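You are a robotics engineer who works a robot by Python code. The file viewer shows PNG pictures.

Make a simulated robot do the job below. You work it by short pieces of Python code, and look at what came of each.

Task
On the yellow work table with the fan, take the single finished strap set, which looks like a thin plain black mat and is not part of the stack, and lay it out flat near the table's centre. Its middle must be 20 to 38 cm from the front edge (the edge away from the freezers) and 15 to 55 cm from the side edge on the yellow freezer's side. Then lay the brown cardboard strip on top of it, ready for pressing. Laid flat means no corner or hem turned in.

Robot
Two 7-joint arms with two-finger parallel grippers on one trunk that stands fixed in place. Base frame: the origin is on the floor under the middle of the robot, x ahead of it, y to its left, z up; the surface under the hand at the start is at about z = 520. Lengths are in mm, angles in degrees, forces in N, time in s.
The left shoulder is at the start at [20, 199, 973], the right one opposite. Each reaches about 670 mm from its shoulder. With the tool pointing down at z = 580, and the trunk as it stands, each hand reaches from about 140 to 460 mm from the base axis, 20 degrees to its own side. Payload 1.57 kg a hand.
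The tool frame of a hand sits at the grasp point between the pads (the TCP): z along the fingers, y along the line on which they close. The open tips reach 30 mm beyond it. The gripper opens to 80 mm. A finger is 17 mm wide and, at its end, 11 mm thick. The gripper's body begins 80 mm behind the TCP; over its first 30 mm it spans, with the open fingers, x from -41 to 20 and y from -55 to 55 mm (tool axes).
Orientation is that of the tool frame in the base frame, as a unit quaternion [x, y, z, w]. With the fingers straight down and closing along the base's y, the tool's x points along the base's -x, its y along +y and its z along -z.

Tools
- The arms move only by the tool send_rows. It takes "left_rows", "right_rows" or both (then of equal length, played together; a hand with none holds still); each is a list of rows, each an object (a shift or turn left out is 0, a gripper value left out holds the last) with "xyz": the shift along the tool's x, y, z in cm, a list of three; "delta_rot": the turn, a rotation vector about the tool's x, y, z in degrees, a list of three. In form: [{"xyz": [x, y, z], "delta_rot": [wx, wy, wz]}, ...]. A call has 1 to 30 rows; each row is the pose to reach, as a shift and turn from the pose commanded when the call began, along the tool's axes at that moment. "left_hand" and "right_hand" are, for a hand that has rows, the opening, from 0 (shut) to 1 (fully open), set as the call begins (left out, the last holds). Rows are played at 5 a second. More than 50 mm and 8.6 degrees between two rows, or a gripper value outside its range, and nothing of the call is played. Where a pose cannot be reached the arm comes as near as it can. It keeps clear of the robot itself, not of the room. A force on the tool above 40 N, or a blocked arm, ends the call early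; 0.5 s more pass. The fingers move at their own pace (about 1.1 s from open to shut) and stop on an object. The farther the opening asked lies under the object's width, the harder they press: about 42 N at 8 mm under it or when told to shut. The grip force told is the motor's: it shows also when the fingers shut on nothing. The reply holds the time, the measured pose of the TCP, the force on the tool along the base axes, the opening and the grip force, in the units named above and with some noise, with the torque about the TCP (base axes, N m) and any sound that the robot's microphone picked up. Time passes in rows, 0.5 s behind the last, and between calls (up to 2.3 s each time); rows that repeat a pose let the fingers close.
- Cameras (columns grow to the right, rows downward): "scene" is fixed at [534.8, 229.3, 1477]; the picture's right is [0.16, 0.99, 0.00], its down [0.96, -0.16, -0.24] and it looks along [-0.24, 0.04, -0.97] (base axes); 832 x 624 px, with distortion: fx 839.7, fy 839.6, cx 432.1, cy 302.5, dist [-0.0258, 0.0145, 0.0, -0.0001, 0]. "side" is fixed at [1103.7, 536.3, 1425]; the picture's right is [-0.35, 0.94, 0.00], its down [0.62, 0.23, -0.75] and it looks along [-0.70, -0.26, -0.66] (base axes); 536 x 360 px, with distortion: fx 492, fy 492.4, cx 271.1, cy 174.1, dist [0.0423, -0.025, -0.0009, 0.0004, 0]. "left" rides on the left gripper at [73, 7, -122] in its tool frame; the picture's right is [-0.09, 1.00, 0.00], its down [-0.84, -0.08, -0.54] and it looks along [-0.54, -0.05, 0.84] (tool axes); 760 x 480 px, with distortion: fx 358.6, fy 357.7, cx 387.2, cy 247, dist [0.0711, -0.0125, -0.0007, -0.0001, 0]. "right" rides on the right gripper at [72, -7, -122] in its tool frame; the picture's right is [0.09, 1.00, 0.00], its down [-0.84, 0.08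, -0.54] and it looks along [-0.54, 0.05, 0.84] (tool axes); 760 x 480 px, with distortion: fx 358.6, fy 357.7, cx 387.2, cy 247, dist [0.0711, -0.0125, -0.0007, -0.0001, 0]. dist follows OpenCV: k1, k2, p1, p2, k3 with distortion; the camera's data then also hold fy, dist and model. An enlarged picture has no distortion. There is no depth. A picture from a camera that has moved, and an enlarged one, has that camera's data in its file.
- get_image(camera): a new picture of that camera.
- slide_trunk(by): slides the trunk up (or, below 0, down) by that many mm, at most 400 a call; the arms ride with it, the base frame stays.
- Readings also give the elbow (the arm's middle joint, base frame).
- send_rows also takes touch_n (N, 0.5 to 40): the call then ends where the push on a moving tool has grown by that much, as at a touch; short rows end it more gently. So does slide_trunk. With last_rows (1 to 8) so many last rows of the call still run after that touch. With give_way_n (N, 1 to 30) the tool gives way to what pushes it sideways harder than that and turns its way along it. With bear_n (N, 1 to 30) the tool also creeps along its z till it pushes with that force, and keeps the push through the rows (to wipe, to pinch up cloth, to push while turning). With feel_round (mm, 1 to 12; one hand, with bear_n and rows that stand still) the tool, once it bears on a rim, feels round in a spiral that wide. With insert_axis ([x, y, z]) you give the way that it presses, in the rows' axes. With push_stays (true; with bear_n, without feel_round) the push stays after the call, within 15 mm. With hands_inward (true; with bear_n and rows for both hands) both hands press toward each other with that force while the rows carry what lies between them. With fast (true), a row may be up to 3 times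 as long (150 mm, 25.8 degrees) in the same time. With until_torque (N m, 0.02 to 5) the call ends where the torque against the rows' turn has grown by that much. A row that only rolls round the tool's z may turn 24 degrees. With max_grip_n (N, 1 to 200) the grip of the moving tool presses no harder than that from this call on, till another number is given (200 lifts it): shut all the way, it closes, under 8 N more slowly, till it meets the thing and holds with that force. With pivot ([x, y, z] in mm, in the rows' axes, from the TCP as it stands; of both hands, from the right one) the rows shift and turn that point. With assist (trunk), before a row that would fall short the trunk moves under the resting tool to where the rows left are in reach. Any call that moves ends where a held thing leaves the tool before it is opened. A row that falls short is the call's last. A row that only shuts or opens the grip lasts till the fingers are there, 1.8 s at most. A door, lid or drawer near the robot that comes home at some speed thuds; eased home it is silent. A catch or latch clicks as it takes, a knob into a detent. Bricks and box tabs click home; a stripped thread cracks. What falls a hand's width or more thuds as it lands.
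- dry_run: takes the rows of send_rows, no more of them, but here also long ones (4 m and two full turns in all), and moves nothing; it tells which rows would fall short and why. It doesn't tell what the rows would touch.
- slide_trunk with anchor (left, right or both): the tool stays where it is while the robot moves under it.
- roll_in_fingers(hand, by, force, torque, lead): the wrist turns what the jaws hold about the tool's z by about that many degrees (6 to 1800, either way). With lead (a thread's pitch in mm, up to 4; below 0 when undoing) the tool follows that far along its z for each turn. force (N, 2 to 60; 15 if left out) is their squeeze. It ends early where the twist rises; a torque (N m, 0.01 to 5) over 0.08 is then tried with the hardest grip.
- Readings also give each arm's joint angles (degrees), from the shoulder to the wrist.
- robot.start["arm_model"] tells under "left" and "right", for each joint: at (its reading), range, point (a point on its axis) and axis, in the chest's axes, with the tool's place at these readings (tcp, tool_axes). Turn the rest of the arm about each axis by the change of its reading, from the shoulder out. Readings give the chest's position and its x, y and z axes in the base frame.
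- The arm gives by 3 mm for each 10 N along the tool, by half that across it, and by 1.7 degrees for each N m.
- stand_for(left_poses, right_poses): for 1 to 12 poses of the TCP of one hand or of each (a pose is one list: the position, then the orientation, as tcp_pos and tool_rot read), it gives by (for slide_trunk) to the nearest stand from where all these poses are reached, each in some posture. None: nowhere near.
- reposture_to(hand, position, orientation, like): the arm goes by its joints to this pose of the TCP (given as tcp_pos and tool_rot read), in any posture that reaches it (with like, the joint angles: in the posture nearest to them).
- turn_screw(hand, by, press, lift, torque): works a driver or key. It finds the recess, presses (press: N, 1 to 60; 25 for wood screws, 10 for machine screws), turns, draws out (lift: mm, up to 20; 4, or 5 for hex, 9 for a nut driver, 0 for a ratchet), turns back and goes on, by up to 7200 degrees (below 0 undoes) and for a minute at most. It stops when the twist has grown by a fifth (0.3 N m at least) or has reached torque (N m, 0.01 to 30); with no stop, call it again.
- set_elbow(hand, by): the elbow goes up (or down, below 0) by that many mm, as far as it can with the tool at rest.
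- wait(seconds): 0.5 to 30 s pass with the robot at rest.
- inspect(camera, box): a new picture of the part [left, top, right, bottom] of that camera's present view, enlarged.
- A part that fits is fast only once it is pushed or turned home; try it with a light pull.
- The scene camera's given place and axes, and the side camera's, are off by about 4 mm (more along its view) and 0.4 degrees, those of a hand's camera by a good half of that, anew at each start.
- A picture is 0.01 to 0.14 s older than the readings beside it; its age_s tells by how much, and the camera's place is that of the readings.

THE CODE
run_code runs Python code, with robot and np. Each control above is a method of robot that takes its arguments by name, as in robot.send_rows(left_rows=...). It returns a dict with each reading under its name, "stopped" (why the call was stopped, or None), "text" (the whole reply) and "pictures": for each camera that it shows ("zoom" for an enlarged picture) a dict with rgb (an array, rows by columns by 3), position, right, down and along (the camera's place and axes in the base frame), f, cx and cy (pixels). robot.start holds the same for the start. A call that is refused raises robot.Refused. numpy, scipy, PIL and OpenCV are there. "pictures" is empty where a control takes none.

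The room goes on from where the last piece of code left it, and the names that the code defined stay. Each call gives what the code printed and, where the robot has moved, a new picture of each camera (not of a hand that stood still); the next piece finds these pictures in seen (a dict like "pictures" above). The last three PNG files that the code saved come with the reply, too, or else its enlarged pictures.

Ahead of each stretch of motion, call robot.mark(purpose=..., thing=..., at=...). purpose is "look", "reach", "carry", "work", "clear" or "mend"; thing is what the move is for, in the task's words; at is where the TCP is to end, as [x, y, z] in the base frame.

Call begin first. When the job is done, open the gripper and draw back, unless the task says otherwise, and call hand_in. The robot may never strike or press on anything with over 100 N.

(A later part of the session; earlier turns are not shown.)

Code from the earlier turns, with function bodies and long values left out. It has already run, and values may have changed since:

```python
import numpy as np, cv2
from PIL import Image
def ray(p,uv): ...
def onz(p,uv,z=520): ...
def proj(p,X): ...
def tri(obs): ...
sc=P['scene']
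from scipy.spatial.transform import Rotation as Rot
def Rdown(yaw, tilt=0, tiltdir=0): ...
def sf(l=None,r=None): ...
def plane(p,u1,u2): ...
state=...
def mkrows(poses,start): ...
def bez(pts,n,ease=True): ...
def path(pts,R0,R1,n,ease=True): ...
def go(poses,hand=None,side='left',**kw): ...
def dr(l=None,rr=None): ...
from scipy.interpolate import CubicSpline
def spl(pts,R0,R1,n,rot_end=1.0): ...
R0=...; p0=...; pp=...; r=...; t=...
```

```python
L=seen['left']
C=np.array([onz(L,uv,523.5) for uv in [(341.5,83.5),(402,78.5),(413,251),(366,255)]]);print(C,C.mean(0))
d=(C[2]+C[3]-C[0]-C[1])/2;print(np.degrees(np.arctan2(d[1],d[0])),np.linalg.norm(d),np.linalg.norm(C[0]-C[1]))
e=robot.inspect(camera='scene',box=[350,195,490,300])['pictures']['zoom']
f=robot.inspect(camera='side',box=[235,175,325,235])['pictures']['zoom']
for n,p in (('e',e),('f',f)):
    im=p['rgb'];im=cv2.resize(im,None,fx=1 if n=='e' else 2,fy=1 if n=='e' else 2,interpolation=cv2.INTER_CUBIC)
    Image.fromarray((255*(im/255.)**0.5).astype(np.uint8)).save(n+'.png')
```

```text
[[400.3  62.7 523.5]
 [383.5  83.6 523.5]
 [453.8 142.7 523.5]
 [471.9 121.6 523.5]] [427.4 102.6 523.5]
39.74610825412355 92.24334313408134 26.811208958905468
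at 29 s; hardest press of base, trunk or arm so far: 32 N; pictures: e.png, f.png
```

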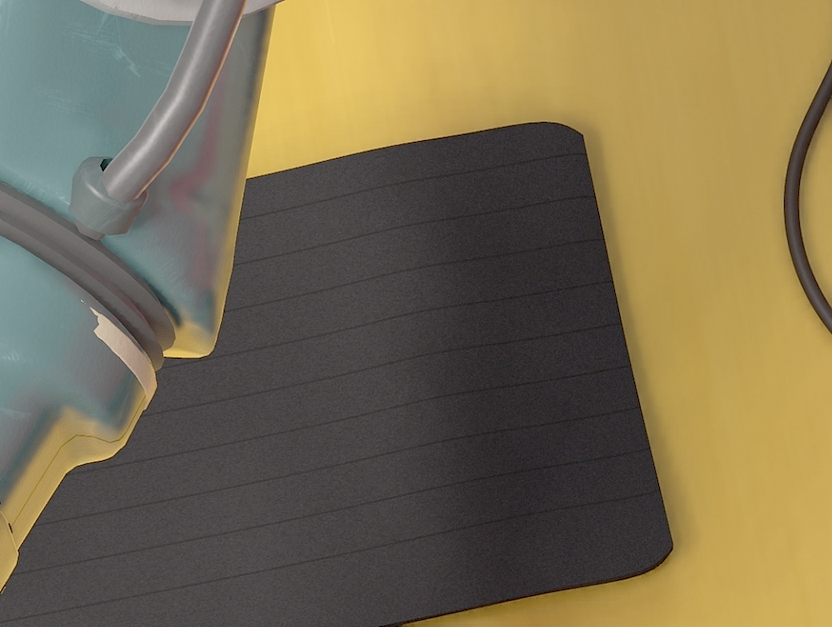

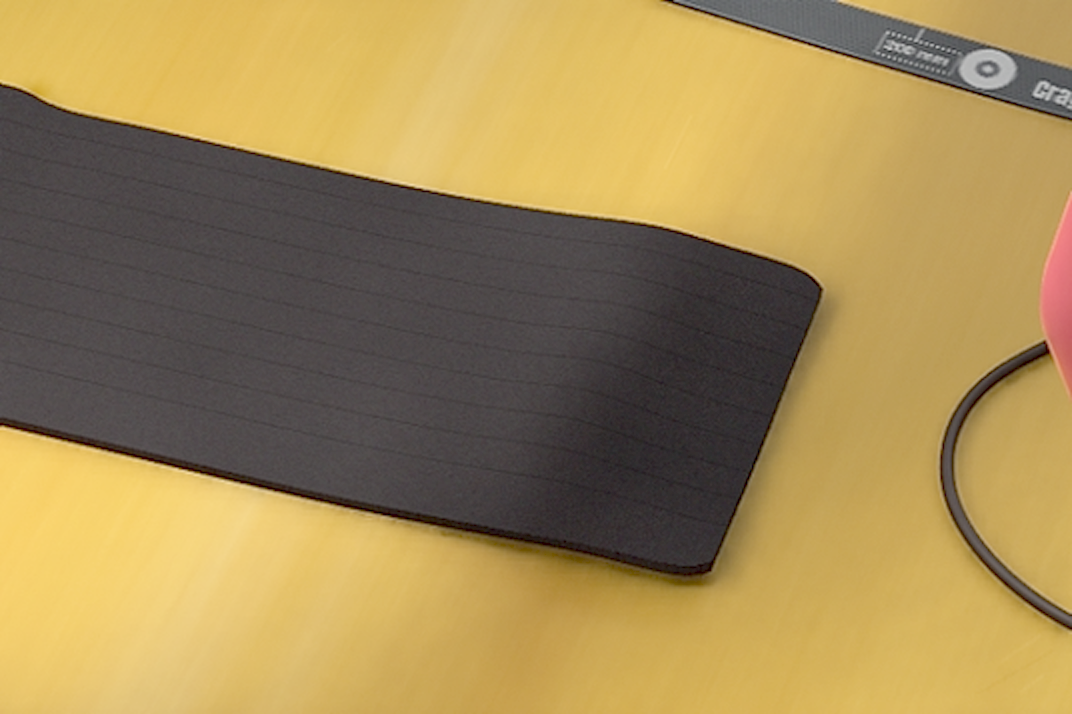

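```python
p0,R0=state['left']
robot.mark(purpose='reach',thing='brown cardboard strip',at=[427,103,550])
r=go([(np.array([427.3,102.8,zz]),R0) for zz in [572,566,561,557,554,552,550,548,546]],touch_n=3)
if r['stopped'] and r['left_tcp_pos'][2]<552.5:
    r=robot.send_rows(left_rows=[{'xyz':[0,0,0]}],left_hand=0.0,max_grip_n=15)
    print(r['left_tcp_pos'],r['left_width'],r['left_grip_force'],r['left_wrist_force'],r['stopped'])
a=robot.inspect(camera='side',box=[160,210,240,270])
```

```text
clock: 31.2
left_tcp_pos: [428.4, 103.5, 549.8]
left_tool_rot: [-0.341, 0.94, 0.001, 0.002]
left_wrist_force: [-0.2, 0.1, 0.7]
left_ft_torque: [0.02, 0.01, 0.04]
left_width: 48.0
left_grip_force: 0.2
left_joint angles: [58.0, 6.1, -58.3, 45.7, 48.6, -85.0, 72.2]
left_elbow: [232.8, 201.7, 797.6]
left joints allow a turn about the tool's z of: [250.0, -110.0]
trunk travel left (down, up): [-286.0, 954.0]
chest position: [-0.4, 0.6, 911.0]
hardest press of base, trunk or arm so far: 32 N
stops so far: 2
stopped in row 9 (left hand): the force on the tool changed by as much as was asked; the commanded pose now lies on the row's line, as far along as the tool got
[428.4, 103.7, 549.8] 27.3 12.1 [-0.2, 0.6, -0.2] None
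at 33 s; hardest press of base, trunk or arm so far: 32 N; pictures: scene, left, side, 087_zoom.png
```

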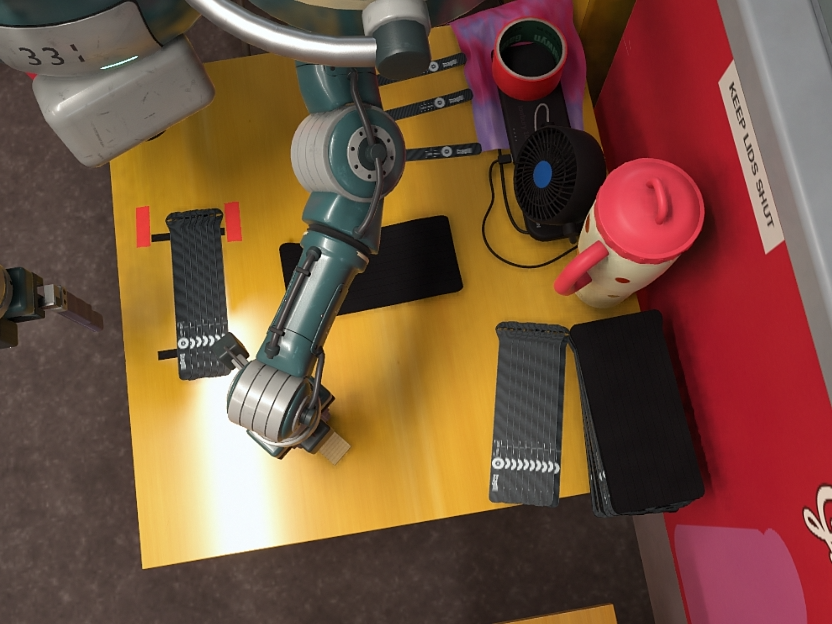

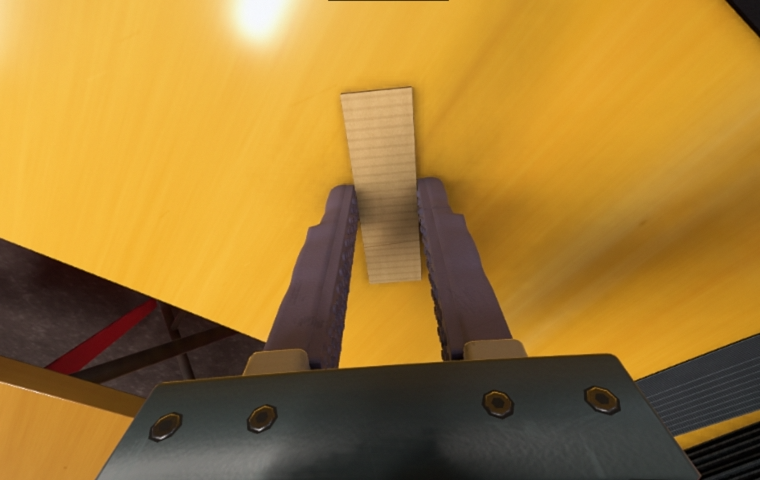

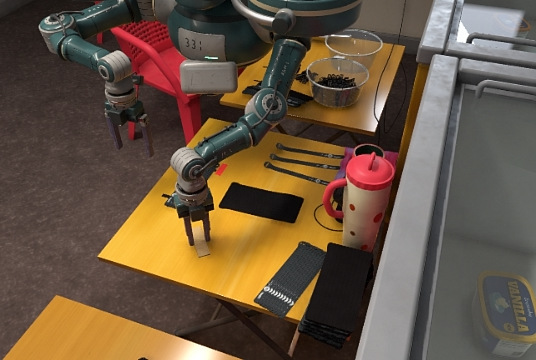

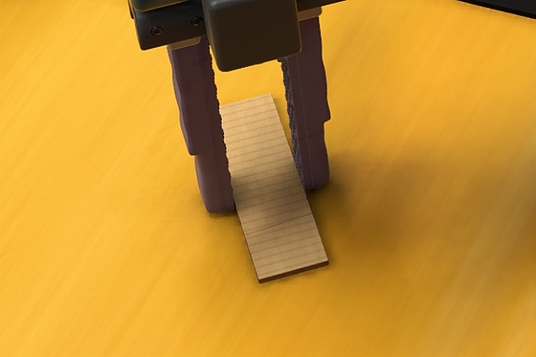

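```python
M=np.array([onz(sc,uv,523) for uv in [(279,244),(292,326),(463,291),(448,214)]])+[4,-4,0]
mc=M.mean(0);d=(M[2]+M[3]-M[0]-M[1])/2;yaw=np.degrees(np.arctan2(d[1],d[0]));print(M,mc,yaw)
state['left']=(np.array(r['left_tcp_pos']),Rot.from_quat(r['left_tool_rot']))
p0,R0=state['left']
tg=np.array([mc[0],mc[1]-8,563])
pp=path([p0,p0+[-5,0,65],tg+[5,0,55],tg],R0,Rdown(yaw),16)
t=dr(pp);print(t)
if 'every row' in t:
    robot.mark(purpose='carry',thing='brown cardboard strip',at=[float(tg[0]),float(tg[1]),553])
    r=go(pp)
    a=robot.inspect(camera='side',box=[210,165,315,235])
```

```text
[[202.   95.  523. ]
 [304.   98.3 523. ]
 [294.4 301.8 523. ]
 [197.  300.3 523. ]] [249.3 198.8 523. ] 92.03971856418055
every row is in reach
clock: 36.9
left_tcp_pos: [248.6, 190.1, 563.0]
left_tool_rot: [0.72, -0.694, 0.001, 0.002]
left_wrist_force: [0.2, -0.7, -0.4]
left_ft_torque: [0.01, 0.01, 0.0]
left_width: 27.3
left_grip_force: 12.3
left_joint angles: [25.6, 48.4, -49.7, 122.6, 50.5, -96.9, 148.9]
left_elbow: [110.4, 365.5, 760.9]
left joints allow a turn about the tool's z of: [340.0, -40.0]
trunk travel left (down, up): [-286.0, 954.0]
chest position: [-0.3, 0.6, 911.2]
hardest press of base, trunk or arm so far: 32 N
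stops so far: 2
at 37 s; hardest press of base, trunk or arm so far: 32 N; pictures: scene, left, side, 091_zoom.png
```

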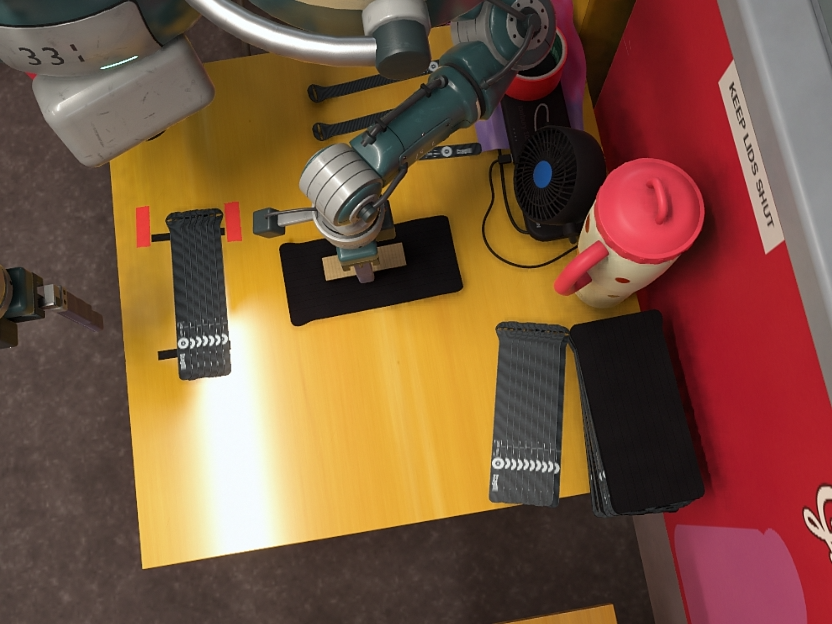

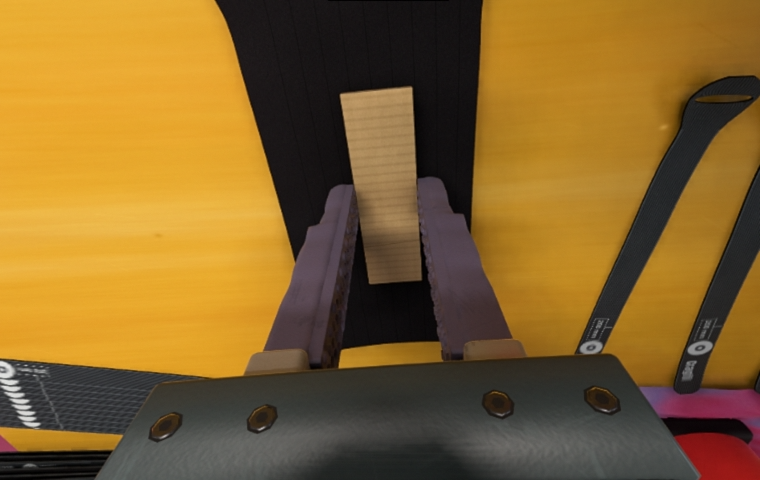

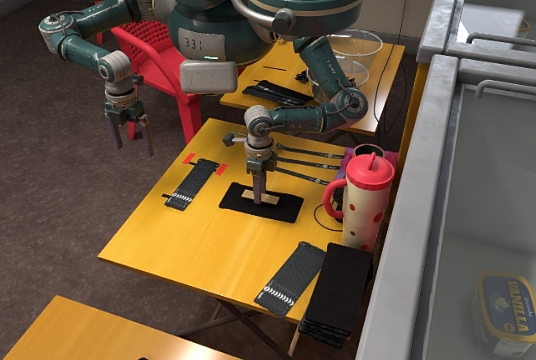

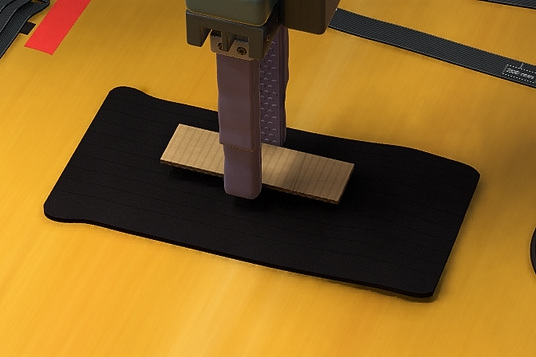

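```python
p0,R0=state['left']
robot.mark(purpose='carry',thing='brown cardboard strip',at=[float(tg[0]),float(tg[1]),553])
r=go([(np.array([p0[0],p0[1],zz]),R0) for zz in [559,556,554.3,553.3]],touch_n=2.5)
robot.mark(purpose='clear',thing='brown cardboard strip',at=[float(tg[0]),float(tg[1]),713])
r=robot.send_rows(left_rows=[{'xyz':[0,0,0]}],left_hand=0.7)
print(r['left_tcp_pos'],r['left_width'],r['left_wrist_force'],r['stopped'])
if r['left_width']>45:
    r=robot.slide_trunk(by=160);print(r['text'])
a=robot.inspect(camera='side',box=[213,170,313,236])
b=robot.inspect(camera='scene',box=[265,190,480,345])
```

```text
clock: 38.1
left_tcp_pos: [249.4, 190.2, 552.3]
left_tool_rot: [0.721, -0.693, 0.001, 0.002]
left_wrist_force: [0.5, -0.2, 0.9]
left_ft_torque: [0.01, 0.02, -0.02]
left_width: 27.3
left_grip_force: 12.4
left_joint angles: [24.7, 48.0, -50.5, 121.0, 49.1, -95.3, 148.1]
left_elbow: [109.3, 361.8, 759.4]
left joints allow a turn about the tool's z of: [340.0, -50.0]
trunk travel left (down, up): [-286.0, 954.0]
chest position: [-0.4, 0.6, 911.2]
hardest press of base, trunk or arm so far: 32 N
stops so far: 2
[249.3, 190.1, 552.2] 56.1 [0.5, 0.4, 0.2] None
clock: 41.6
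left_tcp_pos: [248.9, 189.7, 711.9]
left_tool_rot: [0.721, -0.693, 0.001, 0.002]
left_wrist_force: [0.9, -0.3, 0.2]
left_ft_torque: [0.0, 0.01, 0.0]
left_width: 56.1
left_grip_force: 0.1
left_joint angles: [25.1, 48.2, -51.2, 120.8, 49.3, -94.8, 148.3]
left_elbow: [109.6, 367.2, 921.2]
right_tcp_pos: [299.4, -130.1, 824.9]
right_tool_rot: [-0.001, 1.0, 0.0, 0.0]
right_wrist_force: [-0.4, 0.3, 0.2]
right_ft_torque: [0.0, 0.03, 0.0]
right_width: 80.1
right_grip_force: 0.0
right_joint angles: [80.6, 40.9, -87.8, 115.4, -98.0, 89.5, -105.7]
right_elbow: [216.2, -334.3, 1041.8]
trunk travel left (down, up): [-446.0, 794.0]
chest position: [-1.1, -1.0, 1072.0]
chest axes: [[1.0, 0.0, 0.0], [0.0, 1.0, 0.0], [0.0, 0.0, 1.0]]
hardest press of base, trunk or arm so far: 32 N
stops so far: 2
at 42 s; hardest press of base, trunk or arm so far: 32 N; pictures: scene, right, left, side, 096_zoom.png, 097_zoom.png
```

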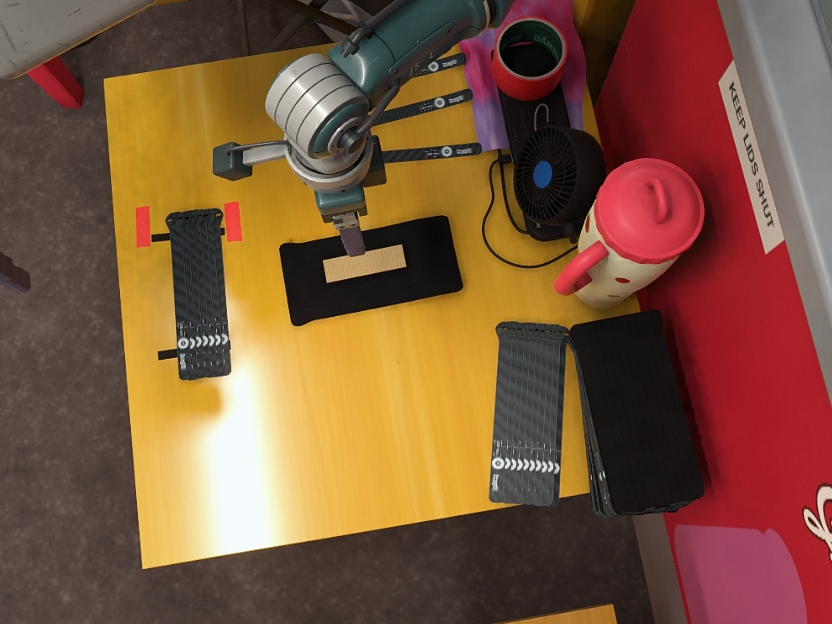

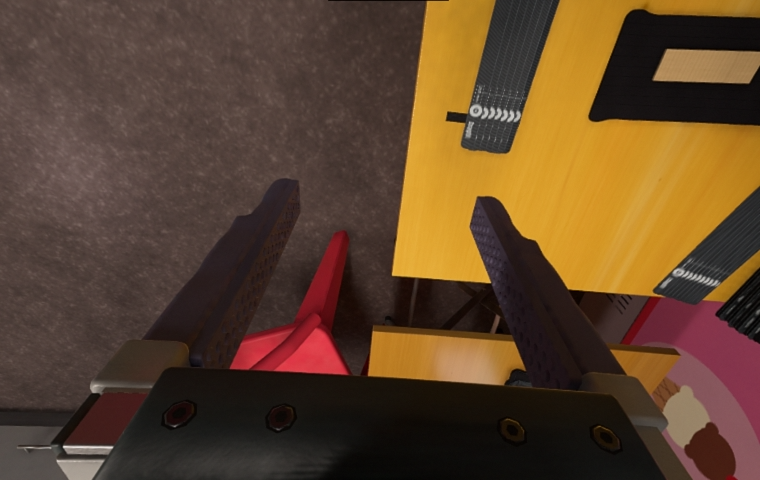

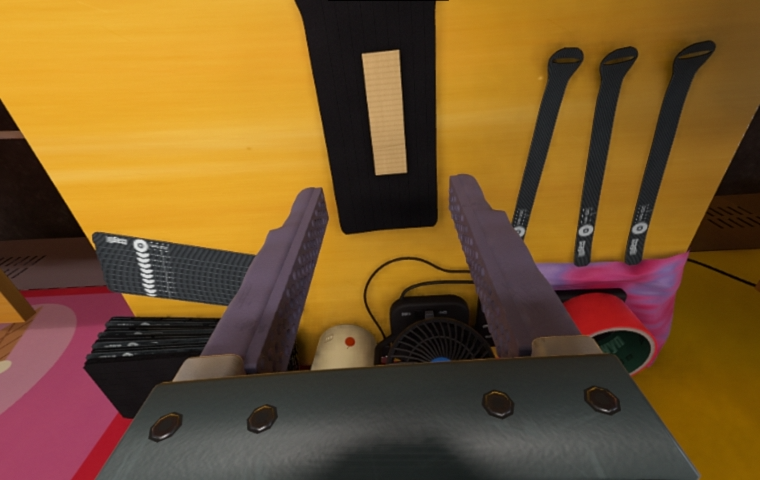

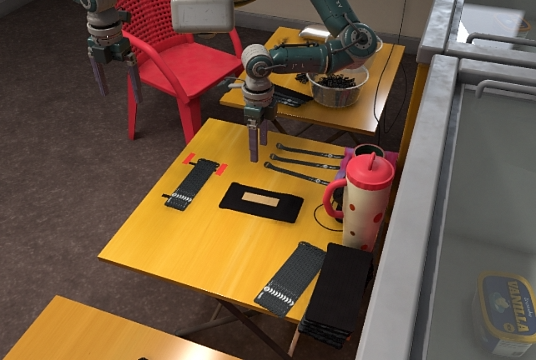

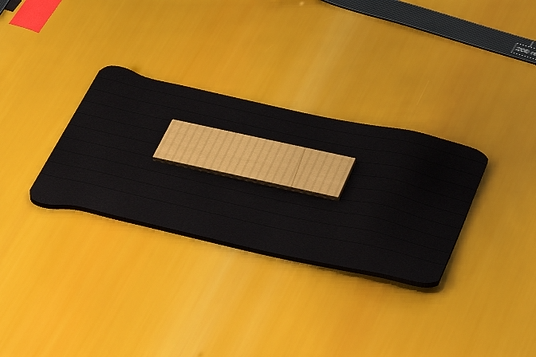

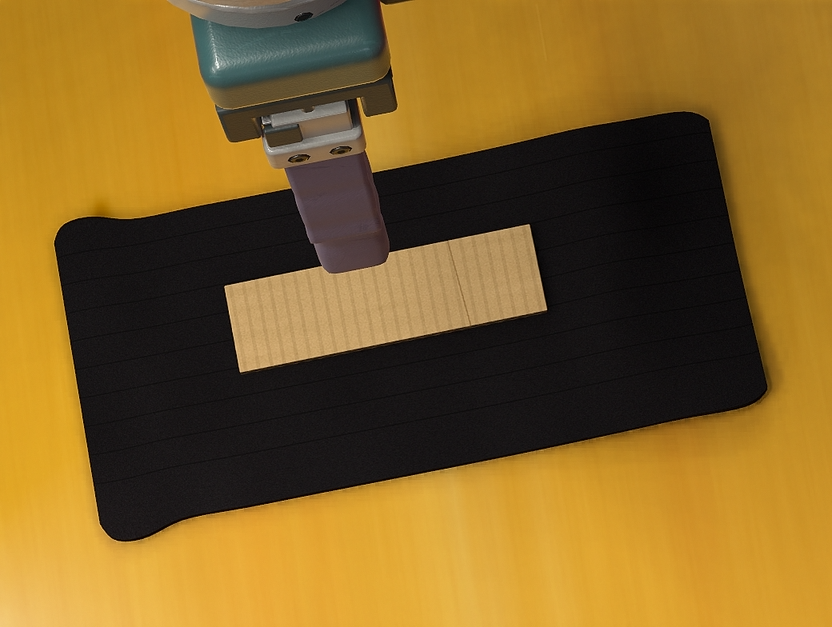

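Request:
hand_in()

```text
Handed in.
```

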